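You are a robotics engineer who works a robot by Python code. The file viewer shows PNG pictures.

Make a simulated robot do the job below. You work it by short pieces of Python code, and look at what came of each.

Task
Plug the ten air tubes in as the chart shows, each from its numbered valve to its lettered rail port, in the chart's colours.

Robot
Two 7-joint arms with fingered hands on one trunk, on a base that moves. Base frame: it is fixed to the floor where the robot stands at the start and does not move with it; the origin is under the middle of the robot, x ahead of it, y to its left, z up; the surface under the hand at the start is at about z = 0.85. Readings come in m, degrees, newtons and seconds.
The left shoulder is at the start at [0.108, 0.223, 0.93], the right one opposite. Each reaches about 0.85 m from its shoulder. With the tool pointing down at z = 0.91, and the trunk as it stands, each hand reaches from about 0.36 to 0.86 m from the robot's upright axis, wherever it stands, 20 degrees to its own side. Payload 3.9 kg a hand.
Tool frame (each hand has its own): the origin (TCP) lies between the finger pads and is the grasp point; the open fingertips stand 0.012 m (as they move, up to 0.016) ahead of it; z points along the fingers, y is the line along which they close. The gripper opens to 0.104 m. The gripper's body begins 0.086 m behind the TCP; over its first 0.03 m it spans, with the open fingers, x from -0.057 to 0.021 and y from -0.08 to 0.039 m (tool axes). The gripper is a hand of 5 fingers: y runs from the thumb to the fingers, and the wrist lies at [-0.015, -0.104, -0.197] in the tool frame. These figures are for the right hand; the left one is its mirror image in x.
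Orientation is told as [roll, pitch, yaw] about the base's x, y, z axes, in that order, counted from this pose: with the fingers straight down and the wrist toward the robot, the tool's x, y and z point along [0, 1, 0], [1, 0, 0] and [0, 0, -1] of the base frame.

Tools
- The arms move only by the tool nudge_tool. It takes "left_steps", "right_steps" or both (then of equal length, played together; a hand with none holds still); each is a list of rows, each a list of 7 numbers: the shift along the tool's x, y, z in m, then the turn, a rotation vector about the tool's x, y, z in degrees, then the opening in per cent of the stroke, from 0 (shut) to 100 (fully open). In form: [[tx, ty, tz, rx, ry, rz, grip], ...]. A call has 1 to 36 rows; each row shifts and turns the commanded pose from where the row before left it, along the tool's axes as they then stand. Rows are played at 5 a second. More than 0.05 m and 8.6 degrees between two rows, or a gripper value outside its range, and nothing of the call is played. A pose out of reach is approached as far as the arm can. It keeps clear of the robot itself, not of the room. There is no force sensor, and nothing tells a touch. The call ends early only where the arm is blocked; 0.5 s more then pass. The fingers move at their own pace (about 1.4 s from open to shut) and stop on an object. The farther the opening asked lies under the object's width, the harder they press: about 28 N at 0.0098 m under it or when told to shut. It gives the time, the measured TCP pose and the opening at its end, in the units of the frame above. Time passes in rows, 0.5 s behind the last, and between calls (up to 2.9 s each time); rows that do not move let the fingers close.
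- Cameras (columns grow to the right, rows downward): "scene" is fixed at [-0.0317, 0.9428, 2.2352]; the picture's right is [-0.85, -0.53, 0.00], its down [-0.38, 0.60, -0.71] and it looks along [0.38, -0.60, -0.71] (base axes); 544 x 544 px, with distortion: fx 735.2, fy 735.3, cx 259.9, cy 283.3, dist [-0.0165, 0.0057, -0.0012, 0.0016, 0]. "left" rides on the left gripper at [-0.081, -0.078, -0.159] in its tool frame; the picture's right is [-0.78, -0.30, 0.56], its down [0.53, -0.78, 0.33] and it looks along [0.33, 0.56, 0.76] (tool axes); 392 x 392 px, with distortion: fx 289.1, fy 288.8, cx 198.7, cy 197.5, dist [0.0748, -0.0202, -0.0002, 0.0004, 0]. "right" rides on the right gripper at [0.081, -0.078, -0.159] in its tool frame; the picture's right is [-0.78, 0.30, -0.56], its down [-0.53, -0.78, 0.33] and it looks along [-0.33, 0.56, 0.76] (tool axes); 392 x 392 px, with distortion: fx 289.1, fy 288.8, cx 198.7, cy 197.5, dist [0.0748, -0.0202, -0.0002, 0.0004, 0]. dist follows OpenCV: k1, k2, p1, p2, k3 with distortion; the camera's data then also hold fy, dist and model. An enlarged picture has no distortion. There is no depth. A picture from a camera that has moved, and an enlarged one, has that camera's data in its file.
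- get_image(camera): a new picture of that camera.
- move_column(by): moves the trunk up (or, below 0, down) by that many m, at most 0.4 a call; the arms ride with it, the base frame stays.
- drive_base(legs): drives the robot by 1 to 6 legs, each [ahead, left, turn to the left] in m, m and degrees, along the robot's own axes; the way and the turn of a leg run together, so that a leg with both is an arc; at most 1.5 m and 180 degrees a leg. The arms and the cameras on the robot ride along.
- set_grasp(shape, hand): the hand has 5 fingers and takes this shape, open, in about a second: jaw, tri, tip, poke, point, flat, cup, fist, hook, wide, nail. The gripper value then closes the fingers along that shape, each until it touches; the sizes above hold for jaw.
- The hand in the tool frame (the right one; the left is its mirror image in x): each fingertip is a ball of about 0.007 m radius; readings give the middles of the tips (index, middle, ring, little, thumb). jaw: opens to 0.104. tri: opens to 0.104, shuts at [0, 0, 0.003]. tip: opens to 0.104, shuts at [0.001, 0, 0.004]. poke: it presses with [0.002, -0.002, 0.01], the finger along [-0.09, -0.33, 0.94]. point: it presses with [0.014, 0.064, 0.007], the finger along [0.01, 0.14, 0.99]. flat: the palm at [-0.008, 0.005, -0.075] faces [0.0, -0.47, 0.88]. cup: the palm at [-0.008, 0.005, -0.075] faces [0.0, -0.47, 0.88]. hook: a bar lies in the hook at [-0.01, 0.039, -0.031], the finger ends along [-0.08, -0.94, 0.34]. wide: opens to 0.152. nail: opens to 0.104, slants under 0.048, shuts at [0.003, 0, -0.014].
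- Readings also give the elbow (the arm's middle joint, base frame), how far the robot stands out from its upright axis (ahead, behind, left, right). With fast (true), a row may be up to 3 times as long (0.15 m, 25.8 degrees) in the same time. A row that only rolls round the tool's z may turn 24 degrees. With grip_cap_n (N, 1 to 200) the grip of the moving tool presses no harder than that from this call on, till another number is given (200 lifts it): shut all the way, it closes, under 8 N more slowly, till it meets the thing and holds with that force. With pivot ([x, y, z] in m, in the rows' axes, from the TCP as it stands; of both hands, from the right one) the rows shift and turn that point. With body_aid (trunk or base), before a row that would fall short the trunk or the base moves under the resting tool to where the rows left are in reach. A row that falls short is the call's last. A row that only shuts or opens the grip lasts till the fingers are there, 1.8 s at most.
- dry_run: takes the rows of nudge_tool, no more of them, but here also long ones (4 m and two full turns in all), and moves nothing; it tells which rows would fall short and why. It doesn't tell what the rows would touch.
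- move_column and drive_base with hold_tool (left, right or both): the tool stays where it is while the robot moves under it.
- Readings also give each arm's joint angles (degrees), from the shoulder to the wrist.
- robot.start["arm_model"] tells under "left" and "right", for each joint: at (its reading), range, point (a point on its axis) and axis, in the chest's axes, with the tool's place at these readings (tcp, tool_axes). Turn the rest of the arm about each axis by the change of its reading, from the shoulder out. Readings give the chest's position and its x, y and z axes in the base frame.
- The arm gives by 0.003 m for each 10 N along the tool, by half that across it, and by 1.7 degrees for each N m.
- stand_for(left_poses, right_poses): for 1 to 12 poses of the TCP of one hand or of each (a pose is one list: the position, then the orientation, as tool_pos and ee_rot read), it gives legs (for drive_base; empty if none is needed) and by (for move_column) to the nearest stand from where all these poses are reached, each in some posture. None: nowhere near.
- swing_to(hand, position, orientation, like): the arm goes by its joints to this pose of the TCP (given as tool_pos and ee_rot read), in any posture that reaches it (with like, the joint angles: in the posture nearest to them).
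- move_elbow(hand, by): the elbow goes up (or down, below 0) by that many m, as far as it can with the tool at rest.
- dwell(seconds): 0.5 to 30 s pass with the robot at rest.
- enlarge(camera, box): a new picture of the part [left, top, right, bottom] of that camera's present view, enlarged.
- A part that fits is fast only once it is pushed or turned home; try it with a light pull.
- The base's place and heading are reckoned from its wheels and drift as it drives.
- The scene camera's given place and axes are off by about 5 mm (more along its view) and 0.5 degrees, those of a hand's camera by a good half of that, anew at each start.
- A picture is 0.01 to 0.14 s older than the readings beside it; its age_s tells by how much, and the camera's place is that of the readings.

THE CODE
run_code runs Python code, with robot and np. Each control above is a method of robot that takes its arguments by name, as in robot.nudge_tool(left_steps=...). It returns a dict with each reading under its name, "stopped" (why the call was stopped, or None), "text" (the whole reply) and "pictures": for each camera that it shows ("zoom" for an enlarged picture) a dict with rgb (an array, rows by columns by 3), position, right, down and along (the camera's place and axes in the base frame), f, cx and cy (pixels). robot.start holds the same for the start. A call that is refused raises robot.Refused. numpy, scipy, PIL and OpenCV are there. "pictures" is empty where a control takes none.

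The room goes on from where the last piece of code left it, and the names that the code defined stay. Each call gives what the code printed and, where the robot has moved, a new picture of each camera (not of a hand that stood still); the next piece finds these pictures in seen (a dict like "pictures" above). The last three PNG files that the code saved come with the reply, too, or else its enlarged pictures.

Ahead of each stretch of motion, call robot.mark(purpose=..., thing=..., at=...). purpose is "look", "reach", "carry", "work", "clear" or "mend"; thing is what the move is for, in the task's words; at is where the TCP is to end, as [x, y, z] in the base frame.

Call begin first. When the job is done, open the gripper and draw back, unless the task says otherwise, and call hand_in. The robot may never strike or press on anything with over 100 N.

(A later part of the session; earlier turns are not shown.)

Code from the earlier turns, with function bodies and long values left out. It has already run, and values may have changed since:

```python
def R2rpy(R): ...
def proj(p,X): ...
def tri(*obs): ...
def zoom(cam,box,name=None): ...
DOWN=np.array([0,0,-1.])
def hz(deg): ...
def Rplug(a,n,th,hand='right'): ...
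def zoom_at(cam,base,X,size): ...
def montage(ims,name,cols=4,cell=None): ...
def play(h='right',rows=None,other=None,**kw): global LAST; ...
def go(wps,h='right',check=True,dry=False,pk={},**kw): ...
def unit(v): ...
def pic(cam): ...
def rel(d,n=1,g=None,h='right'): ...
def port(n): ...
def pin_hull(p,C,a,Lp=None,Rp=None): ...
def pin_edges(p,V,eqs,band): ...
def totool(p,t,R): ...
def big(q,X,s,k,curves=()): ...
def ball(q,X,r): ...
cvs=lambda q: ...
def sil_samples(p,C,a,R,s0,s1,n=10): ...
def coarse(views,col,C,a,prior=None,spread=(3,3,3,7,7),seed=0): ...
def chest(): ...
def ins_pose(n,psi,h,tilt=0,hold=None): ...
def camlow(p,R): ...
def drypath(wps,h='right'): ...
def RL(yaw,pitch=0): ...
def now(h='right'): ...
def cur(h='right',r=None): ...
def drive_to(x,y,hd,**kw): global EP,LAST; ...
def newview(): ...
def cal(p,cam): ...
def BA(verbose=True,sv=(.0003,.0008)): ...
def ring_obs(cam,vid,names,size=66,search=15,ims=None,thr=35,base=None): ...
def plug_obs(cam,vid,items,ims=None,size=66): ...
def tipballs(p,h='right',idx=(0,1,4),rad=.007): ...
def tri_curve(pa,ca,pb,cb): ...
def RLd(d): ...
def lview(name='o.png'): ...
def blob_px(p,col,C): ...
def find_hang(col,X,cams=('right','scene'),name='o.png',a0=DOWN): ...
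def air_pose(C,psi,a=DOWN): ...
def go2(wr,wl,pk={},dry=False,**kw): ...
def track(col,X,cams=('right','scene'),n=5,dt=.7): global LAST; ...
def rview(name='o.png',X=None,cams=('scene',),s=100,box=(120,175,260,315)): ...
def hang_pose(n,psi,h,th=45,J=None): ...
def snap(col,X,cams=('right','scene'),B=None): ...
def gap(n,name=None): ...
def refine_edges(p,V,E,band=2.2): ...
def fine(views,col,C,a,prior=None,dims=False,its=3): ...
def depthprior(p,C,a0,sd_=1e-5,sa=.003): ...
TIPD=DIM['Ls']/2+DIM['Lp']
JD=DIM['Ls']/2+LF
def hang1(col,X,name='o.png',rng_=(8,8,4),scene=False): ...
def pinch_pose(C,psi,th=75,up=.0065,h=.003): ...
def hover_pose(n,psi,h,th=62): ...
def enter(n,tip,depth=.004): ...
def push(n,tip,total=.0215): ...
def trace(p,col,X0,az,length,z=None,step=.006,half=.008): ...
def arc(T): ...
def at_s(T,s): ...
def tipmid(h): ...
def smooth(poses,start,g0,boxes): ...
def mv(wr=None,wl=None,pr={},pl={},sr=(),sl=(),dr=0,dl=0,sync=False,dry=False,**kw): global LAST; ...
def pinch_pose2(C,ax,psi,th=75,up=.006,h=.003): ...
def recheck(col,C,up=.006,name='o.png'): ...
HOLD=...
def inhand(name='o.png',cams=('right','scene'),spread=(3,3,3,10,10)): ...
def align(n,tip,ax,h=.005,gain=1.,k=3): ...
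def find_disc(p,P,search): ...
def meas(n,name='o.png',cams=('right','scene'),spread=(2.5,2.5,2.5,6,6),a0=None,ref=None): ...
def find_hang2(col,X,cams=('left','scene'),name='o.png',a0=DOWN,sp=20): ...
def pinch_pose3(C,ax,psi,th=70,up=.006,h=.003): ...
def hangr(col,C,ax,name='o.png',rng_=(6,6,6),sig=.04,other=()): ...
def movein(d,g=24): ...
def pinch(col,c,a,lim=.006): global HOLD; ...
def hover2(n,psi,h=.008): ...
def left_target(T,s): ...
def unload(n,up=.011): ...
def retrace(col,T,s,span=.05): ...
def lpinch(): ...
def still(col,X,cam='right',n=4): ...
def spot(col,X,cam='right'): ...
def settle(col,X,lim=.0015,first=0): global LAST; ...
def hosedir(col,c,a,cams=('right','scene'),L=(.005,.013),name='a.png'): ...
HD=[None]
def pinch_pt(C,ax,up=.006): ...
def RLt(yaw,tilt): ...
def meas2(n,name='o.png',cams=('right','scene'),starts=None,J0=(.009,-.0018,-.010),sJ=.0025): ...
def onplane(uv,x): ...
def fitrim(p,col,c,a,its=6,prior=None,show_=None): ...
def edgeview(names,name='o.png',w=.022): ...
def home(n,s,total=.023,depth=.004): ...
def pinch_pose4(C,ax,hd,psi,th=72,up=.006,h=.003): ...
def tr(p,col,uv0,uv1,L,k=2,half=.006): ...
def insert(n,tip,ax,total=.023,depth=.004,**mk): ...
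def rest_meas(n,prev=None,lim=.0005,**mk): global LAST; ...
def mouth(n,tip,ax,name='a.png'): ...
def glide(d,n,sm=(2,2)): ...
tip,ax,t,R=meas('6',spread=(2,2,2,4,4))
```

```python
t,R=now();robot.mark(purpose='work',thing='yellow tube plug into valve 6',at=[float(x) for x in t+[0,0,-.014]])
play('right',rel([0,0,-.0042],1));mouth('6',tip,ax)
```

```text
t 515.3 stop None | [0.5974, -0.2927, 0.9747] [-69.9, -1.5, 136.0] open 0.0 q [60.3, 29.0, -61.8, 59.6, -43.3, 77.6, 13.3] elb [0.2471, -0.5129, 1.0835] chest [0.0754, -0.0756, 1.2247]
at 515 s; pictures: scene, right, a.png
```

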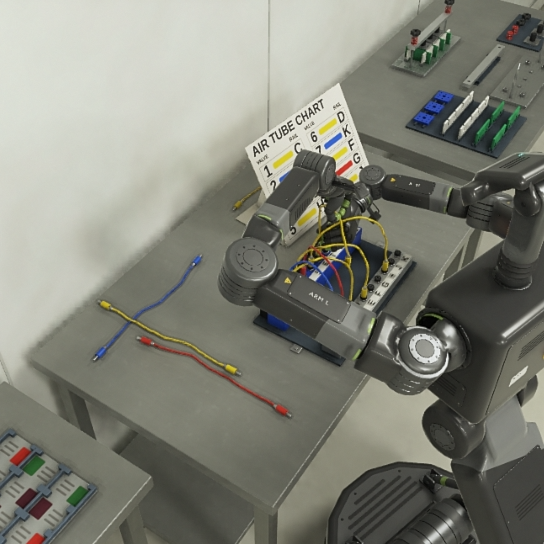

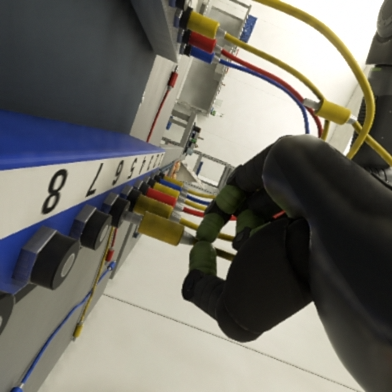

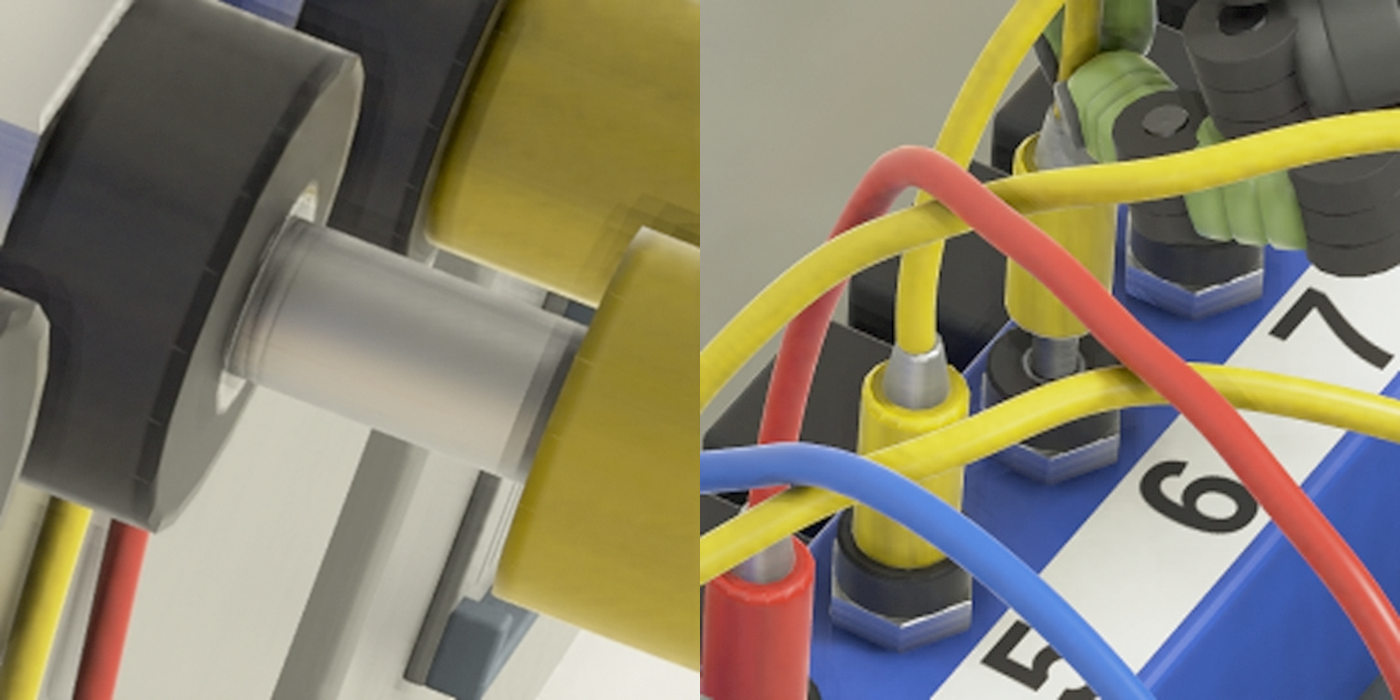

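```python
home('6',[-.0002,-.0002],total=.0232,depth=.0028);rview('o.png')
```

```text
t 517.2 stop None | [0.5983, -0.2934, 0.9631] [-70.4, -1.2, 136.0] open 0.0 q [59.5, 27.9, -61.8, 57.1, -43.3, 78.3, 10.9] elb [0.2475, -0.511, 1.0815] chest [0.0731, -0.0742, 1.2239]
at 517 s; pictures: scene, right, a.png, o.png
```

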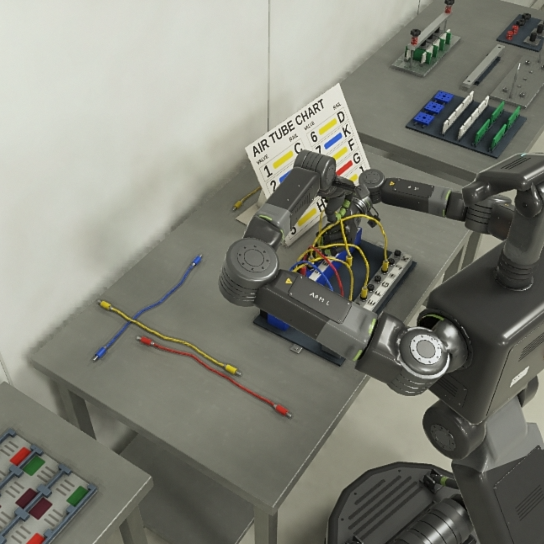

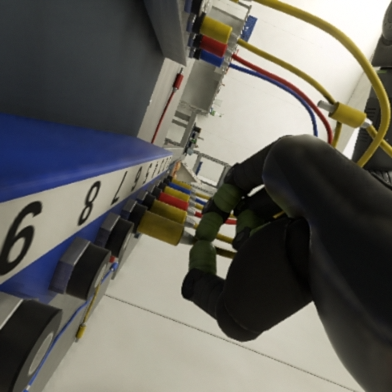

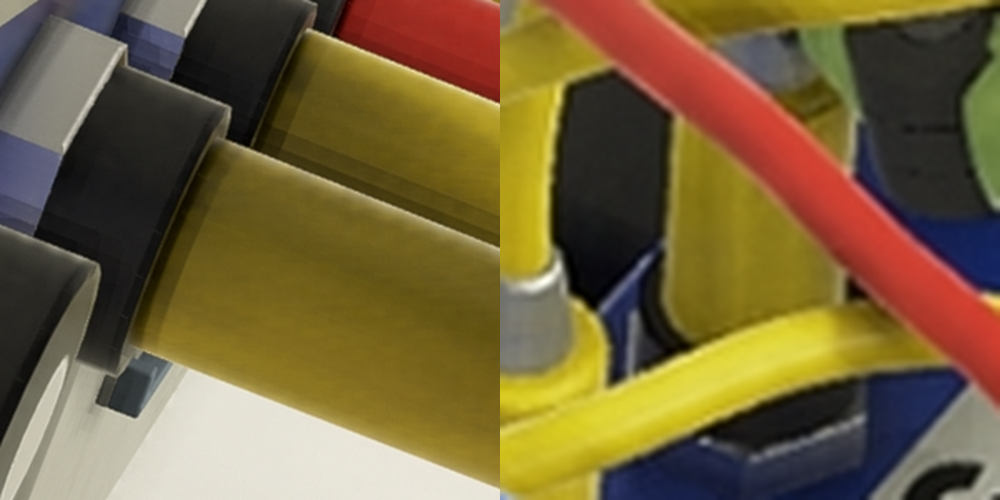

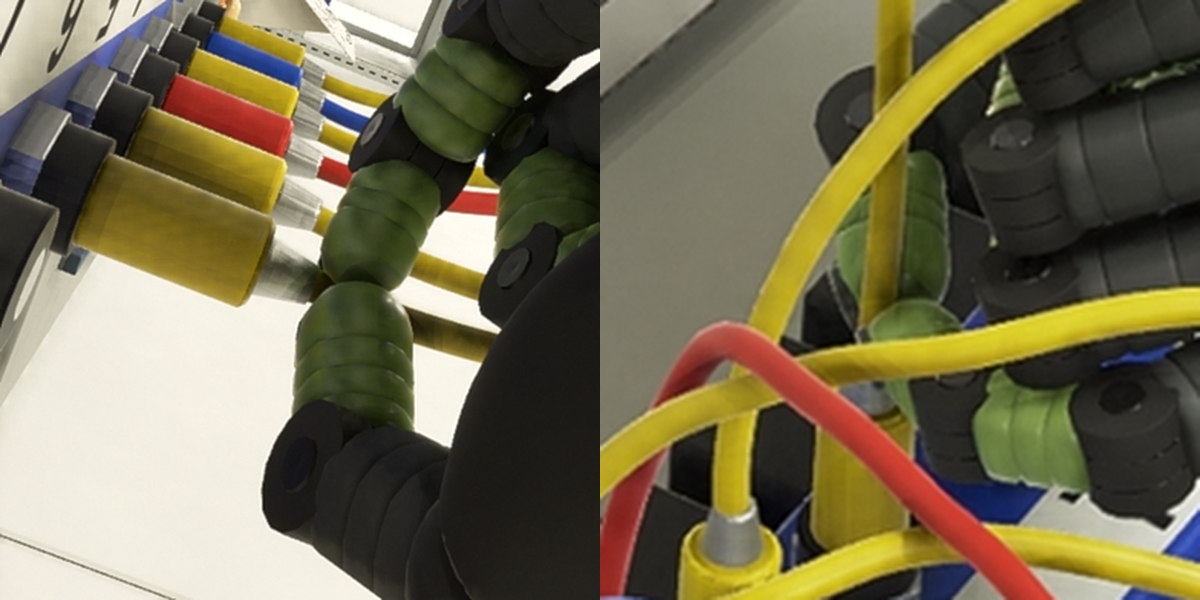

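```python
unload('6',.010)
ps=cal(pic('scene'),'scene');pl_=cal(pic('left'),'left');pr_=cal(pic('right'),'right');tl,Rl=now('left')
XB,e=tri((ps,(346,258)),(pl_,(320,272)));print(XB,e,XB-tl,proj(pr_,XB))
CB,axB=find_hang2('y',XB,cams=('right','scene','left'),a0=DOWN,sp=15);print(CB-tl)
montage([zoom_at('scene',ps,CB+[0,0,.03],100)['rgb'],zoom('left',[190,170,392,372])['rgb'],zoom('right',[232,0,392,160])['rgb']],'b.png',3,600)
```

```text
t 518.3 stop None | [0.5982, -0.2938, 0.9632] [-69.9, -1.5, 136.0] open 0.0 q [59.6, 28.4, -62.0, 58.2, -43.5, 77.9, 11.9] elb [0.2471, -0.5098, 1.0785] chest [0.0762, -0.0746, 1.2232]
[ 0.473  -0.2068  1.056 ] [0.0016, 0.0016] [-0.0421  0.0221 -0.0847] [351.1945 124.5466]
plug [ 0.4688 -0.2062  1.0506] [-0.0097  0.0644 -0.9979] [(72, 48), (86, 33), (65, 0)] 1.3
[-0.0463  0.0227 -0.0902]
at 518 s; pictures: scene, a.png, o.png, b.png
```

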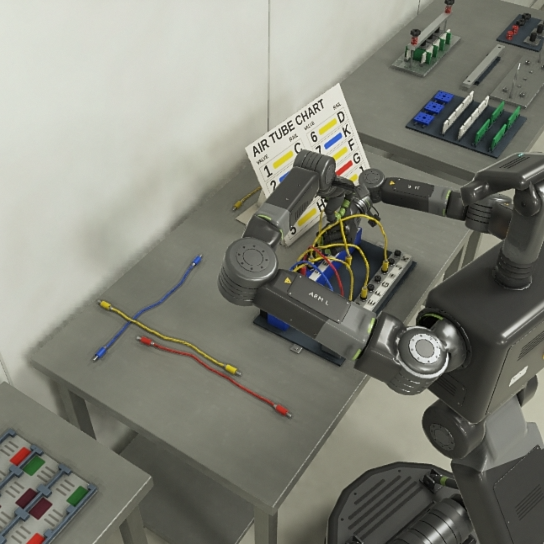

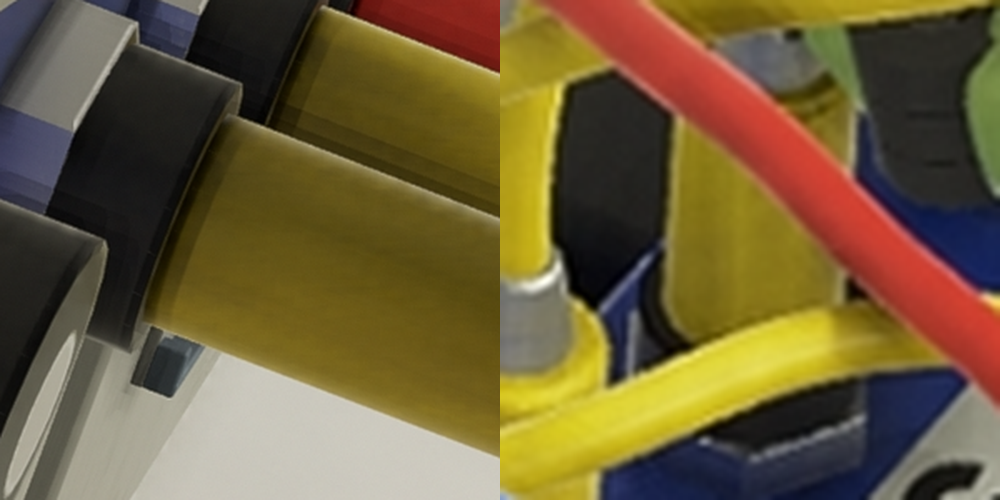

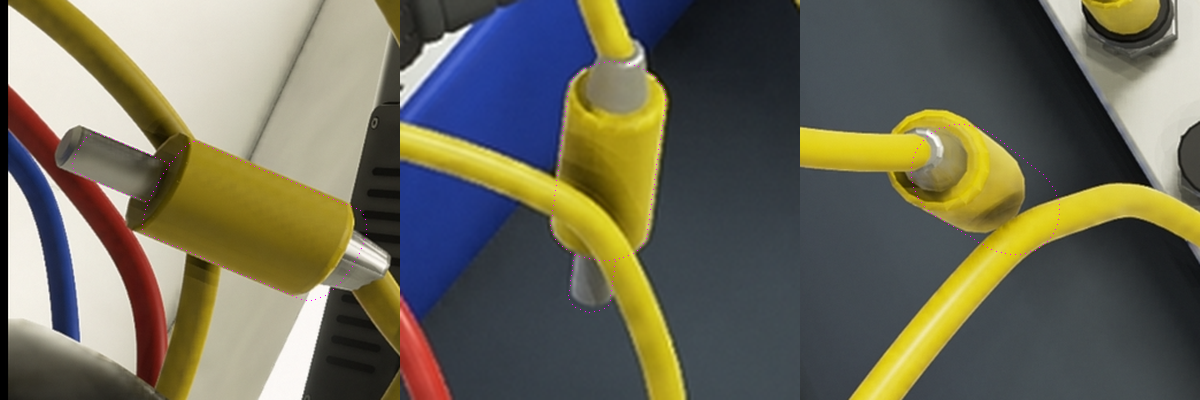

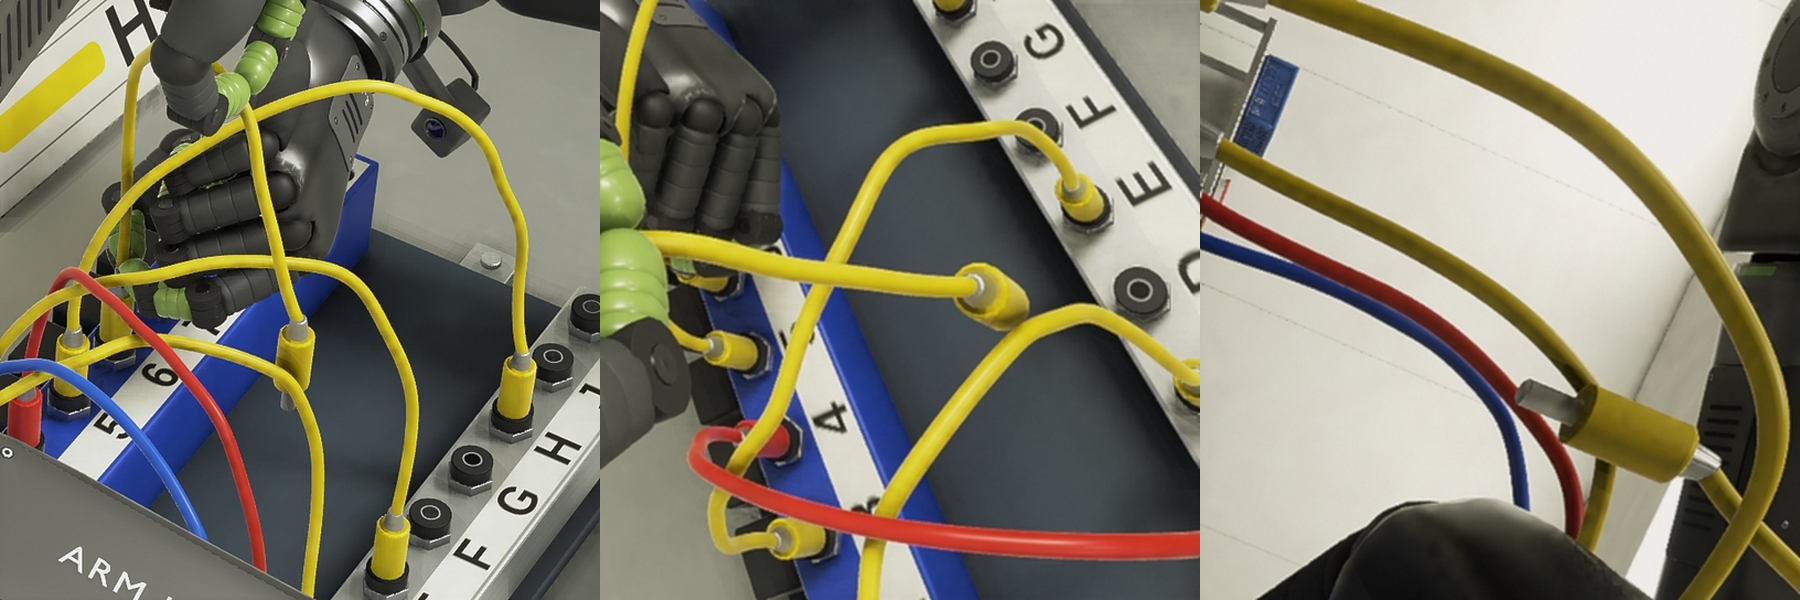

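```python
tl,Rl=now('left');dl_=np.array([-.035,-.016,-.008]);tl2=tl+dl_;CB2=CB+dl_+[-.003,0,0];hd=unit([-.45,.12,-.88])
t,R=now();pp,Rp,n_=pinch_pose4(CB2,DOWN,hd,25,th=74);w=pp-n_*.048;print(w,R2rpy(Rp),tl2)
wr=[(t-R[:,2]*.04,R,22,.5),([.535,-.41,1.02],Rplug(DOWN,hz(44),66),24),([.45,-.45,1.06],Rplug(DOWN,hz(38),60),24),([.385,-.37,1.085],Rplug(DOWN,hz(32),55),24),(w+[-.01,-.03,.005],Rp,24),(w,Rp,24,.6)]
wl=[(tl2,Rl,0)]
mv(wr,wl,pr=dict(vmax=.04),pl=dict(vmax=.012),sl=(3,3),dl=0,dry=True)
```

```text
[ 0.4037 -0.2399  1.0832] [-52.9804 -18.7626 115.    ] [ 0.48   -0.2449  1.1327]
NOT PLAYED 17 every row is in reach
left fingertips at the last pose, as now bent (base frame): [[0.475, -0.251, 1.145], [0.488, -0.244, 1.191], [0.504, -0.241, 1.197], [0.516, -0.24, 1.202], [0.476, -0.237, 1.147]]
right fingertips at the last pose, as now bent (base frame): [[0.39, -0.242, 1.089], [0.372, -0.273, 1.122], [0.379, -0.277, 1.138], [0.384, -0.28, 1.15], [0.396, -0.255, 1.086]]
at 518 s; pictures: scene
```

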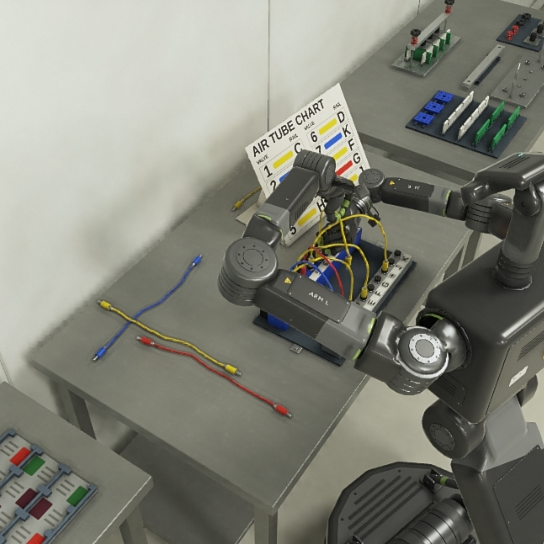

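```python
robot.mark(purpose='clear',thing='yellow tube at valve 6',at=[float(x) for x in t-R[:,2]*.04])
play('right',rel([0,0,0],1,20))
robot.mark(purpose='reach',thing='yellow tube, rail end',at=[float(x) for x in pp])
mv(wr,wl,pr=dict(vmax=.04),pl=dict(vmax=.012),sl=(3,3),dl=0)
c,a,d=hangr('y',CB2,DOWN,rng_=(12,12,12),sig=.15,other=('scene',))
```

```text
t 519.4 stop None | [0.598, -0.2939, 0.9635] [-69.9, -1.5, 136.0] open 0.0215 q [59.6, 28.4, -61.9, 58.2, -43.5, 77.9, 11.9] elb [0.2449, -0.5132, 1.0782] chest [0.0761, -0.0746, 1.2232]
17 rows
t 524.5 stop None | [0.4056, -0.2388, 1.0826] [-53.3, -18.7, 115.3] open 0.0249 q [59.3, 63.7, -64.6, 126.8, -45.6, 38.1, 68.2] elb [0.0886, -0.613, 1.15] chest [0.0753, -0.0742, 1.2269]
t 524.5 stop None | [0.4795, -0.2466, 1.1318] [0.0, 0.3, -90.0] open 0.0001 q [111.0, 26.8, -96.0, 103.0, 105.9, -52.5, 4.0] elb [0.4928, 0.1603, 1.3316] chest [0.0753, -0.0742, 1.2269]
plug [ 0.4286 -0.2283  1.0429] [ 0.004 -0.025 -1.   ] | in tool [-7.7 -4.3 29.4] theta 53.7 ay -0.34 corr [ 33.8  18.6 -15.9] [(106, 60), (88, 21)] 0.94
at 525 s; pictures: scene, right, left, o.png
```

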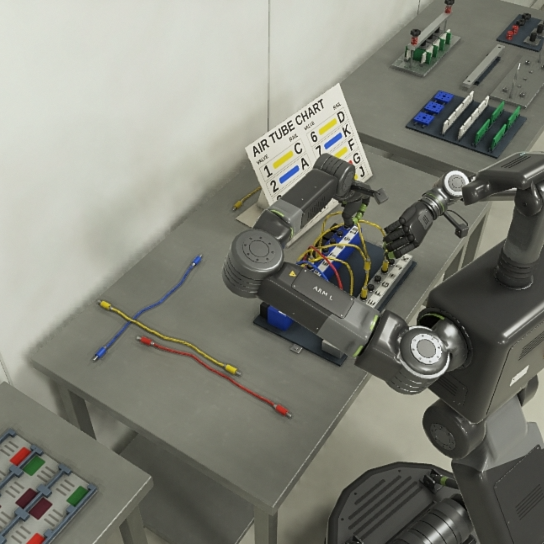

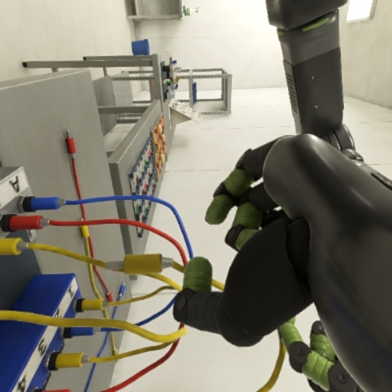

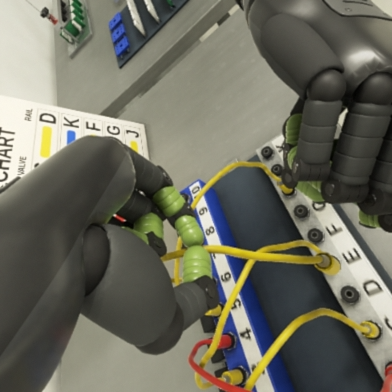

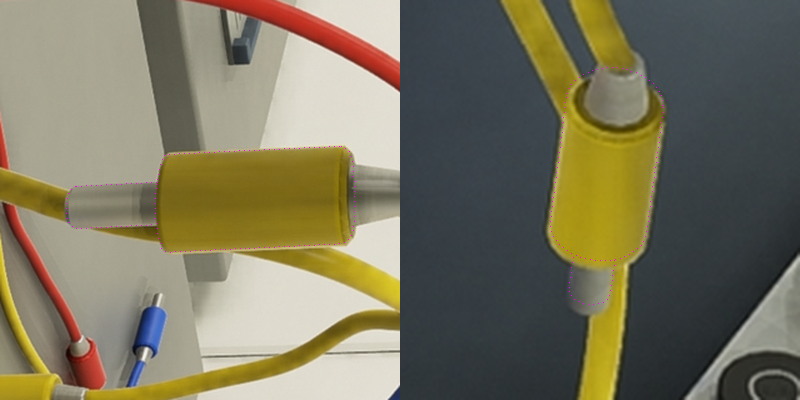

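```python
pp,Rp,n_=pinch_pose4(c,a,hd,25,th=74)
go([(pp-n_*.02,Rp,24,.6),(pp,Rp,24,.4)],pk=dict(vmax=.03))
c,a,d=hangr('y',c,a,rng_=(4,4,4));rview('b.png')
```

```text
t 525.8 stop None | [0.4367, -0.2219, 1.0664] [-52.8, -18.7, 114.6] open 0.0249 q [63.4, 57.0, -70.0, 121.7, -48.9, 35.7, 70.4] elb [0.1316, -0.6065, 1.1369] chest [0.0756, -0.0743, 1.2218]
plug [ 0.4275 -0.2272  1.0405] [-0.016 -0.04  -0.999] | in tool [  2.4  -1.3 -10.5] theta 54.7 ay -0.35 corr [0.5 0.4 0. ] [(100, 61)] 0.38
at 526 s; pictures: scene, right, o.png, b.png
```

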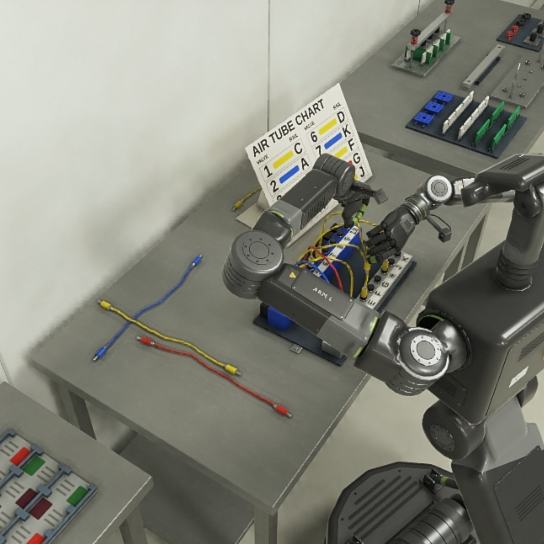

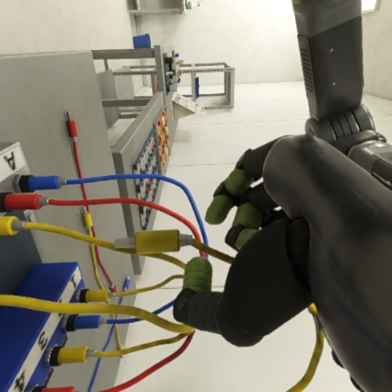

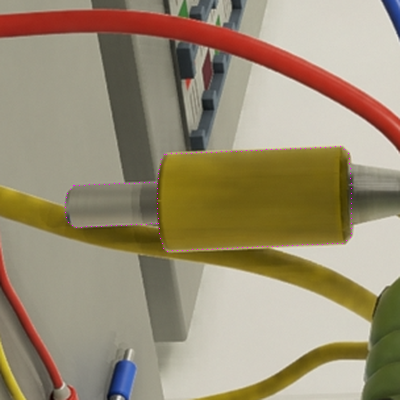

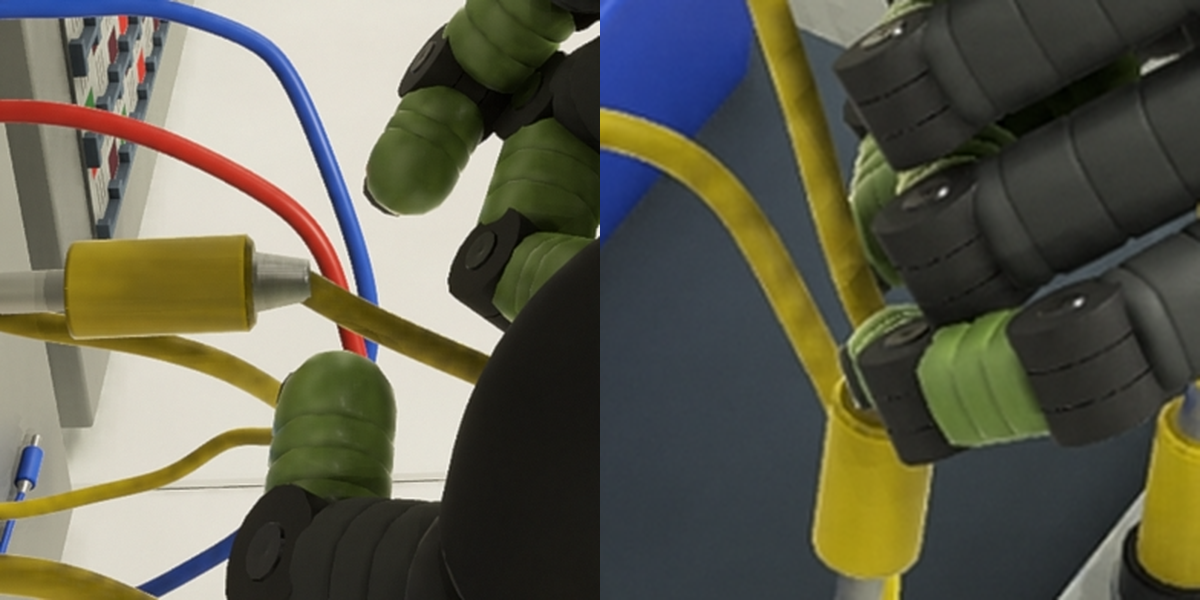

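```python
HD[0]=hd*1.15
ok=pinch('y',c,a);HD[0]=None
if ok:
    J0_=np.array([.0087,-.0012,-.0086]);Rh=Rplug(DOWN,hz(18),66);ph=port('D')+[0,0,.008+TIPD+JD]-Rh@J0_;t,R=now();tl,Rl=now('left')
    wl=[(tl+[.005,.01,.035],Rl,20,.6),([.62,-.15,1.17],Rl,18),([.73,-.09,1.05],Rl,16),([.76,-.07,.94],Rl,16)]
    wr=[(ph+[-.015,.0,.05],Rh,0),(ph,Rh,0,.5)]
    mv(wr,wl,pr=dict(vmax=.02,wmax=5),dr=2,sr=(2,2),dry=True)
```

```text
plug [ 0.4275 -0.2272  1.0405] [-0.015 -0.038 -0.999] | in tool [  2.1  -1.3 -10.6] theta 54.6 ay -0.34 corr [0.6 0.4 0.3] [(102, 62)] 0.43
t 528.5 stop None | [0.4369, -0.2221, 1.0664] [-52.8, -18.7, 114.6] open 0.0004 q [63.4, 57.0, -70.0, 121.7, -48.9, 35.8, 70.4] elb [0.1316, -0.6065, 1.1369] chest [0.0757, -0.0743, 1.2218]
[0.005, 0.004, -0.0127] [0.0036, -0.0086, -0.0141]
lean [-2.5 -5.4] a_tool [ 0.781 -0.38   0.495] theta 57.7 J [ 8.3 -0.6 -7. ] [(107, 66)] 0.55
NOT PLAYED 15 every row is in reach
left fingertips at the last pose, as now bent (base frame): [[0.755, -0.075, 0.952], [0.768, -0.068, 0.998], [0.784, -0.065, 1.004], [0.796, -0.064, 1.009], [0.756, -0.061, 0.954]]
right fingertips at the last pose, as now bent (base frame): [[0.435, -0.217, 0.967], [0.402, -0.234, 0.998], [0.404, -0.237, 1.015], [0.405, -0.238, 1.028], [0.439, -0.23, 0.969]]
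at 532 s; pictures: scene, right, o.png, a.png
```

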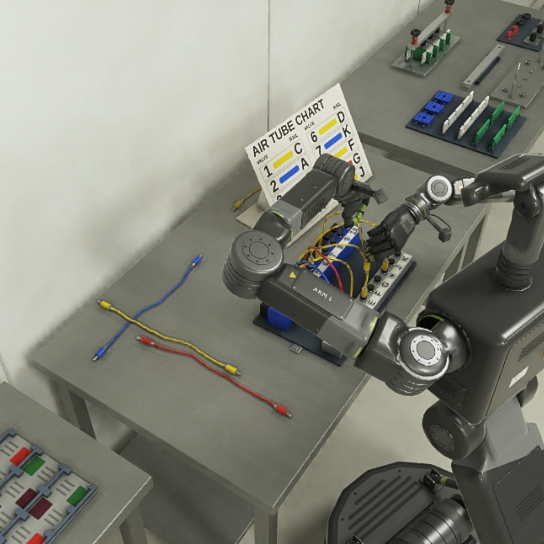

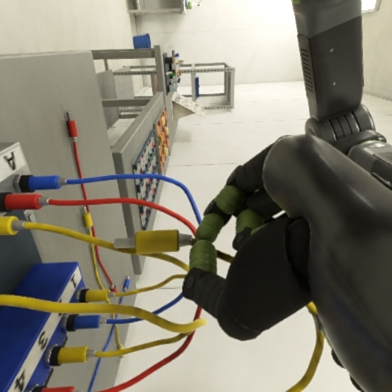

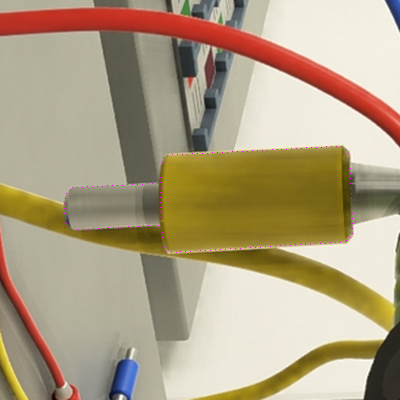

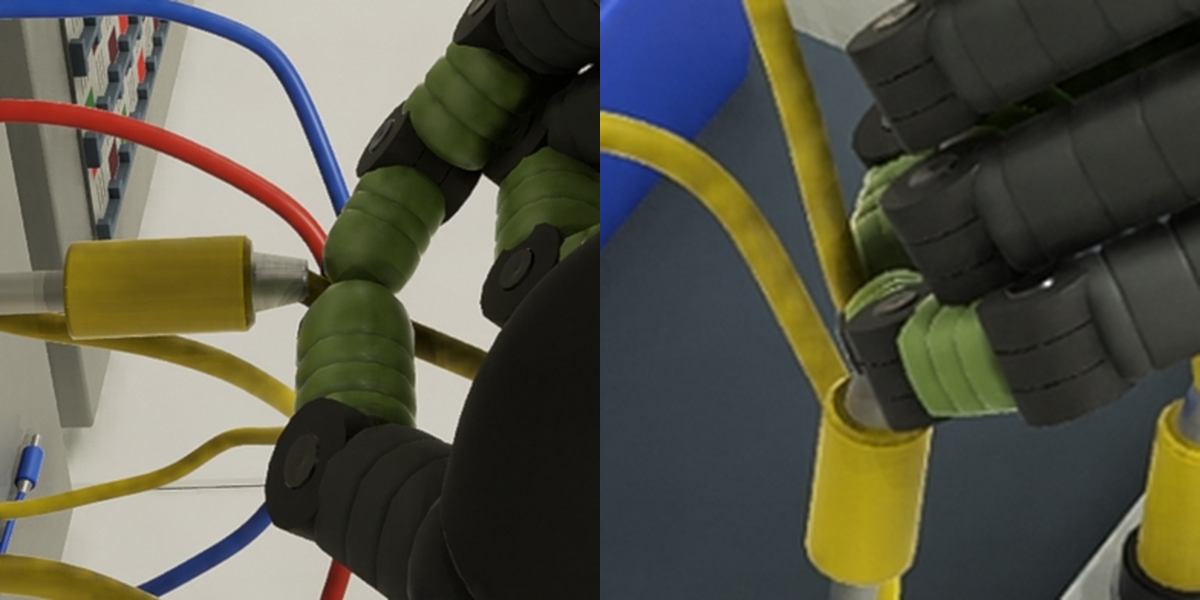

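```python
robot.mark(purpose='carry',thing='yellow tube plug to rail port D',at=[float(x) for x in ph])
t,R=now();play('right',glide(-R[:,2]*.006+[-.002,0,0],3));rview('a.png')
```

```text
t 533.3 stop None | [0.4318, -0.2242, 1.071] [-52.8, -18.7, 114.6] open 0.0004 q [63.4, 58.2, -69.5, 122.6, -48.3, 36.1, 70.4] elb [0.1252, -0.6056, 1.1401] chest [0.0756, -0.0743, 1.2218]
at 534 s; pictures: scene, right, a.png
```

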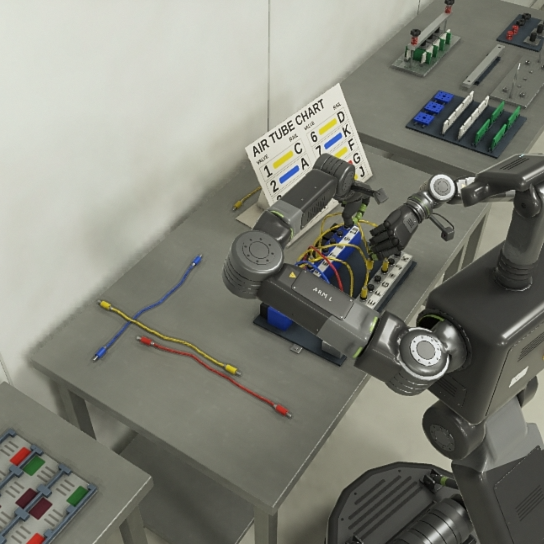

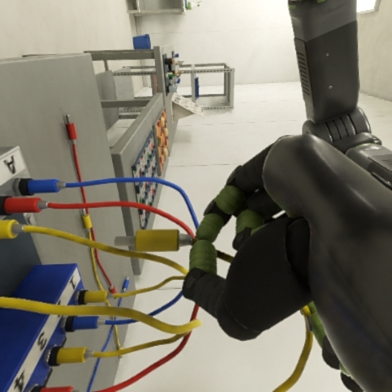

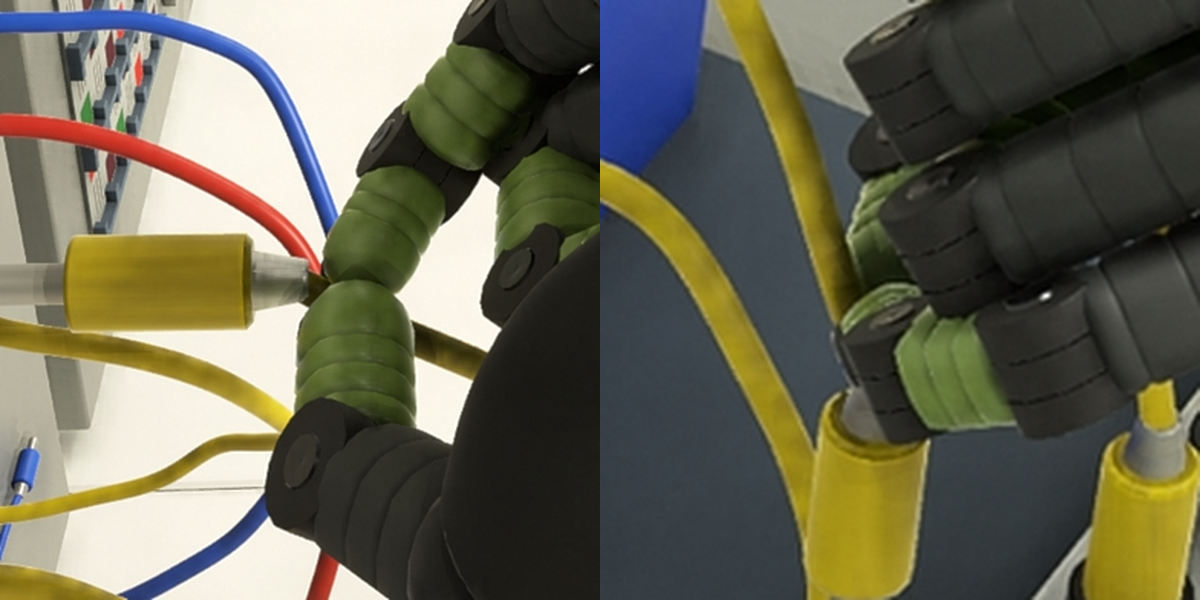

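```python
t,R=now();tl,Rl=now('left')
play('left',rel([0,0,0],1,20,'left'))
mv(wr,wl,pr=dict(vmax=.02,wmax=5),dr=2,sr=(2,2))
a_=now()[1].T@DOWN;HOLD.update(a=a_,c=J0_+a_*JD)
LAST=robot.dwell(seconds=1.5)
tip,ax,t,R=meas('D',spread=(3,3,3,8,8))
```

```text
t 534.7 stop None | [0.4796, -0.2465, 1.1318] [0.0, 0.2, -90.0] open 0.021 q [111.4, 26.8, -95.7, 102.9, 106.3, -52.9, 3.9] elb [0.4908, 0.1636, 1.3262] chest [0.0756, -0.0743, 1.2218]
15 rows
t 538.3 stop None | [0.4495, -0.2146, 0.9624] [-65.8, -0.1, 108.1] open 0.0004 q [63.0, 55.7, -93.5, 125.5, -101.5, 7.6, 87.6] elb [0.1307, -0.6003, 1.1296] chest [0.0768, -0.0752, 1.224]
t 538.3 stop None | [0.7587, -0.0707, 0.941] [0.0, 0.2, -90.0] open 0.0172 q [81.7, 28.7, -87.4, 41.2, 120.4, -66.2, -69.0] elb [0.5047, 0.168, 1.1766] chest [0.0768, -0.0752, 1.224]
tip-port mm [1.75 0.68 7.38] lean deg [ 0.4 -1. ] J [ 8.2 -1.5 -6.2] ring shift [([0.16, 0.23], 62), ([-0.01, -0.06], 43)] [(106, 62), (56, 24)] 0.58
at 543 s; pictures: scene, right, left, o.png
```

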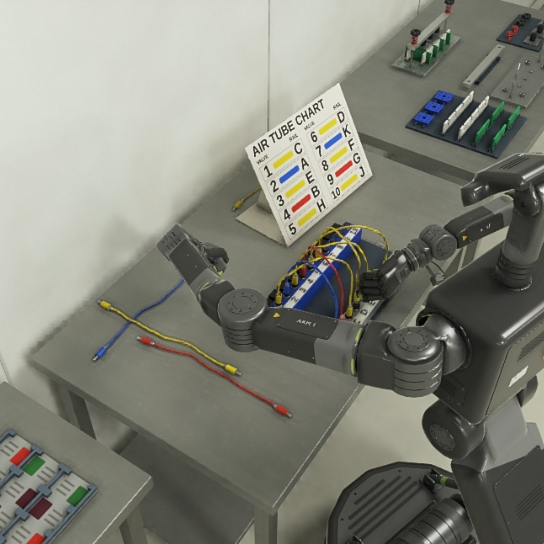

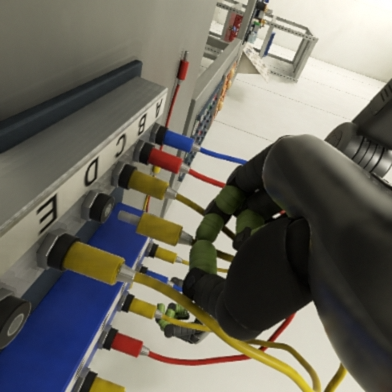

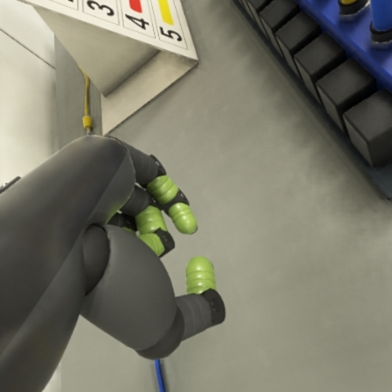

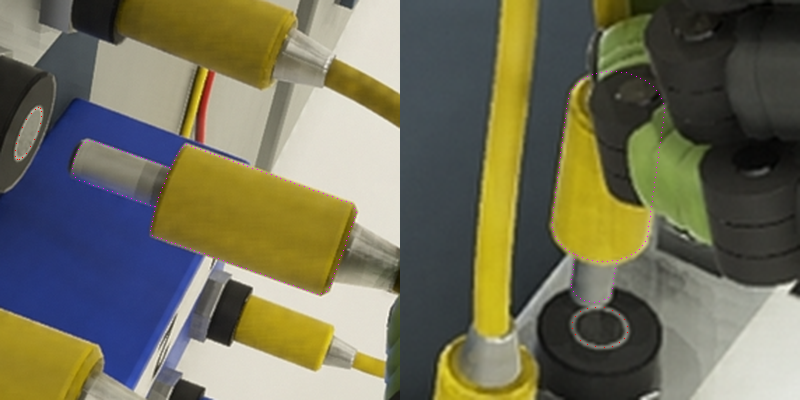

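```python
def approach(n,tip,h=.0018,wait=3.):
    global LAST
    t,R=now();robot.mark(purpose='work',thing=f'tube plug into port {n}',at=[float(x) for x in t+port(n)-tip-[0,0,.0134]])
    play('right',glide(port(n)+[0,0,h]-tip,4));LAST=robot.dwell(seconds=wait)
    tip,ax,t,R=meas(n,spread=(2,2,2,4,4));mouth(n,tip,ax);return tip,ax
tip,ax=approach('D',tip)
```

```text
t 544.7 stop None | [0.447, -0.2167, 0.9573] [-65.8, -0.1, 108.1] open 0.0004 q [63.5, 55.9, -95.1, 125.1, -99.4, 6.4, 84.9] elb [0.1319, -0.6017, 1.1297] chest [0.0769, -0.0753, 1.224]
tip-port mm [-0.47 -0.77  2.28] lean deg [-0.6 -0.8] J [ 7.5 -2.  -6.6] ring shift [([-0.26, -0.3], 47), ([-0.01, -0.02], 34)] [(106, 63), (54, 26)] 0.44
at 548 s; pictures: scene, right, o.png, a.png
```

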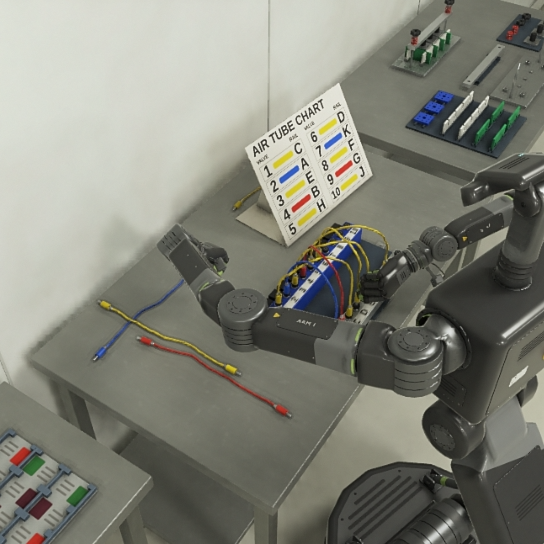

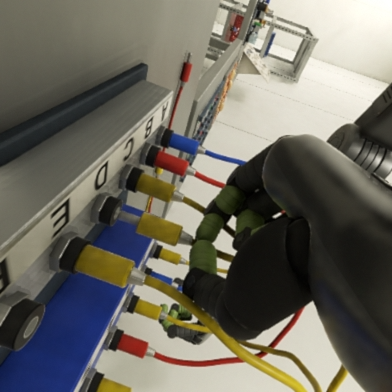

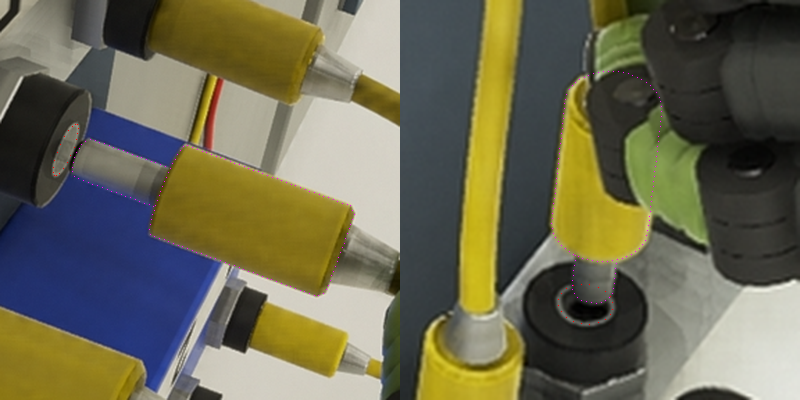

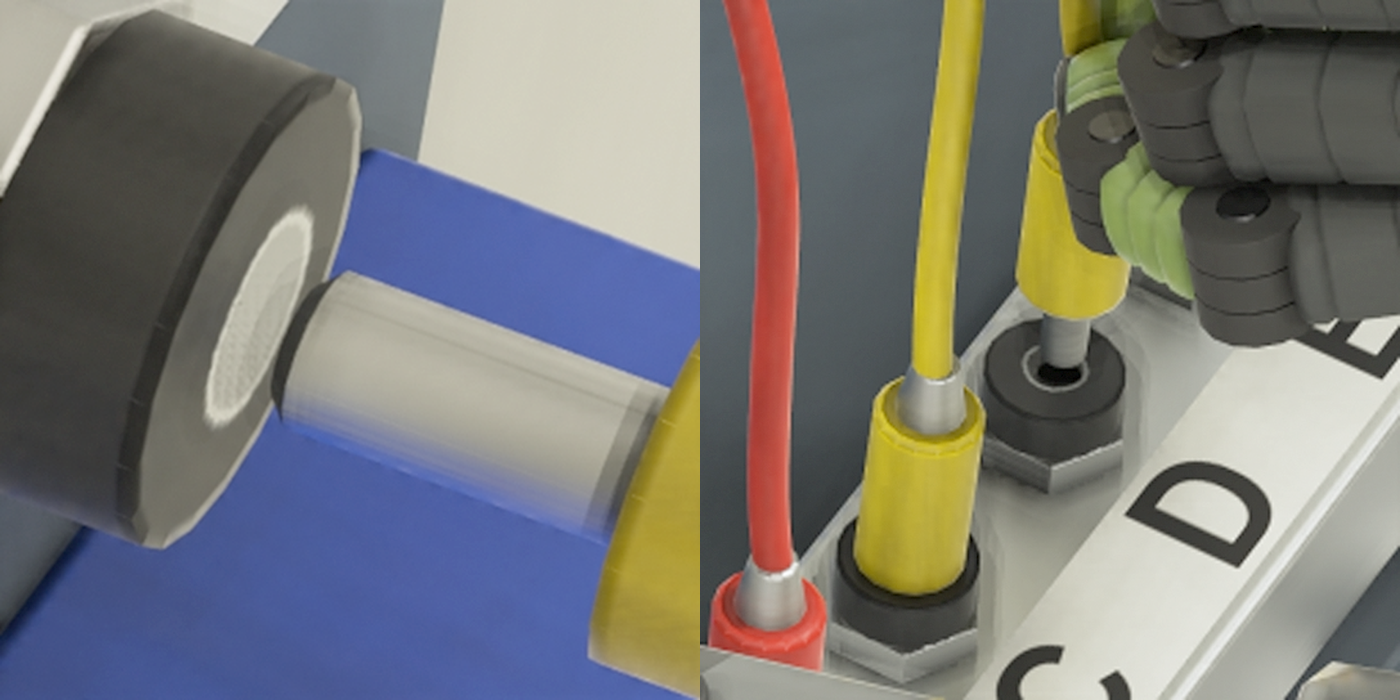

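```python
def trim(n,tip,h=.001,g=.85,wait=2.5):
    global LAST
    d=port(n)+[0,0,h]-tip;d[:2]*=g;play('right',glide(d,3));LAST=robot.dwell(seconds=wait);tip2,ax,t,R=meas(n,spread=(1.5,1.5,1.5,3,3));mouth(n,tip2,ax);return tip2,ax
def dip(n,h):
    play('right',rel([0,0,-(h+.0036)],1));mouth(n,None,None,'b.png')
tip,ax=trim('D',tip)
```

```text
t 548.7 stop None | [0.4484, -0.2182, 0.9562] [-65.8, -0.1, 108.1] open 0.0004 q [63.5, 55.8, -95.2, 124.9, -99.2, 6.2, 84.6] elb [0.1323, -0.6025, 1.1293] chest [0.0768, -0.0753, 1.224]
tip-port mm [-0.15 -0.8   1.24] lean deg [-0.8 -1.1] J [ 7.4 -1.7 -6.6] ring shift [([-0.6, -0.15], 26), ([-0.02, 0.01], 31)] [(106, 62), (54, 26)] 0.52
at 551 s; pictures: scene, o.png, a.png
```

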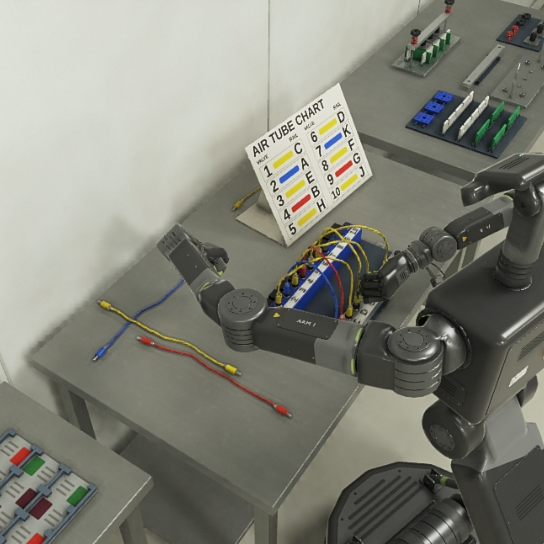

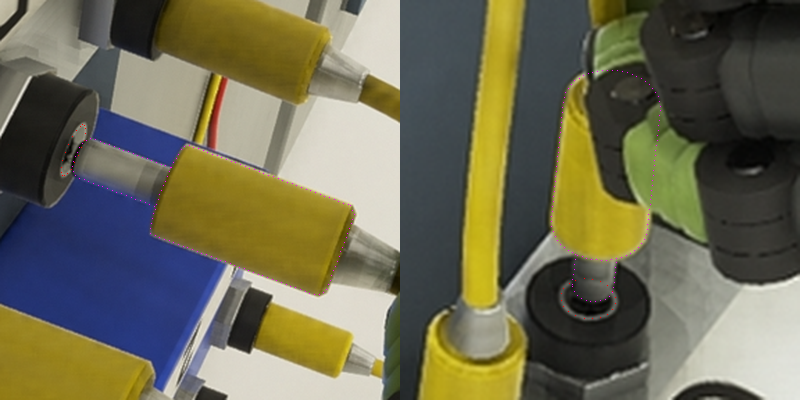

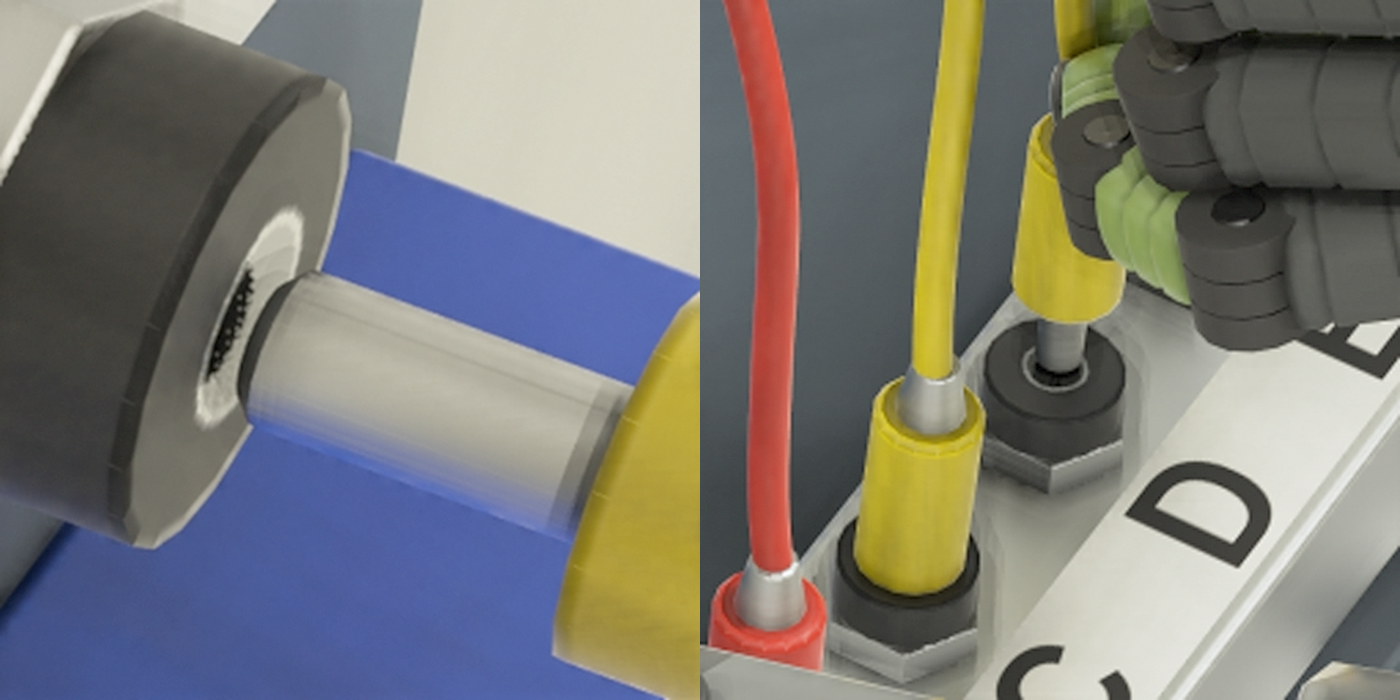

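```python
tip,ax,t,R=meas('D',spread=(1.5,1.5,1.5,3,3))
if np.linalg.norm((tip-port('D'))[:2])>.0005: tip,ax=trim('D',tip,h=.0009,g=1.,wait=2.5)
if np.linalg.norm((tip-port('D'))[:2])<.0006: dip('D',(tip-port('D'))[2])
```

```text
tip-port mm [-0.14 -0.75  1.28] lean deg [-0.8 -1. ] J [ 7.4 -1.7 -6.6] ring shift [([-0.59, -0.14], 28), ([-0.02, 0.01], 31)] [(106, 62), (54, 26)] 0.48
t 552.1 stop None | [0.4478, -0.2166, 0.9547] [-65.8, -0.1, 108.1] open 0.0004 q [63.0, 55.6, -94.8, 124.8, -100.0, 6.4, 85.2] elb [0.1312, -0.5982, 1.1267] chest [0.0768, -0.0753, 1.224]
tip-port mm [0.1  0.45 0.34] lean deg [-0.3 -0.4] J [ 8.4 -2.4 -5.8] ring shift [([0.94, -0.39], 25), ([-0.01, 0.01], 26)] [(105, 60), (57, 23)] 0.46
t 555.5 stop None | [0.4485, -0.2174, 0.9522] [-65.9, 0.0, 108.1] open 0.0004 q [63.3, 55.5, -95.7, 124.5, -98.8, 5.7, 83.8] elb [0.1333, -0.5962, 1.1257] chest [0.0768, -0.0752, 1.224]
at 556 s; pictures: scene, right, o.png, a.png, b.png
```

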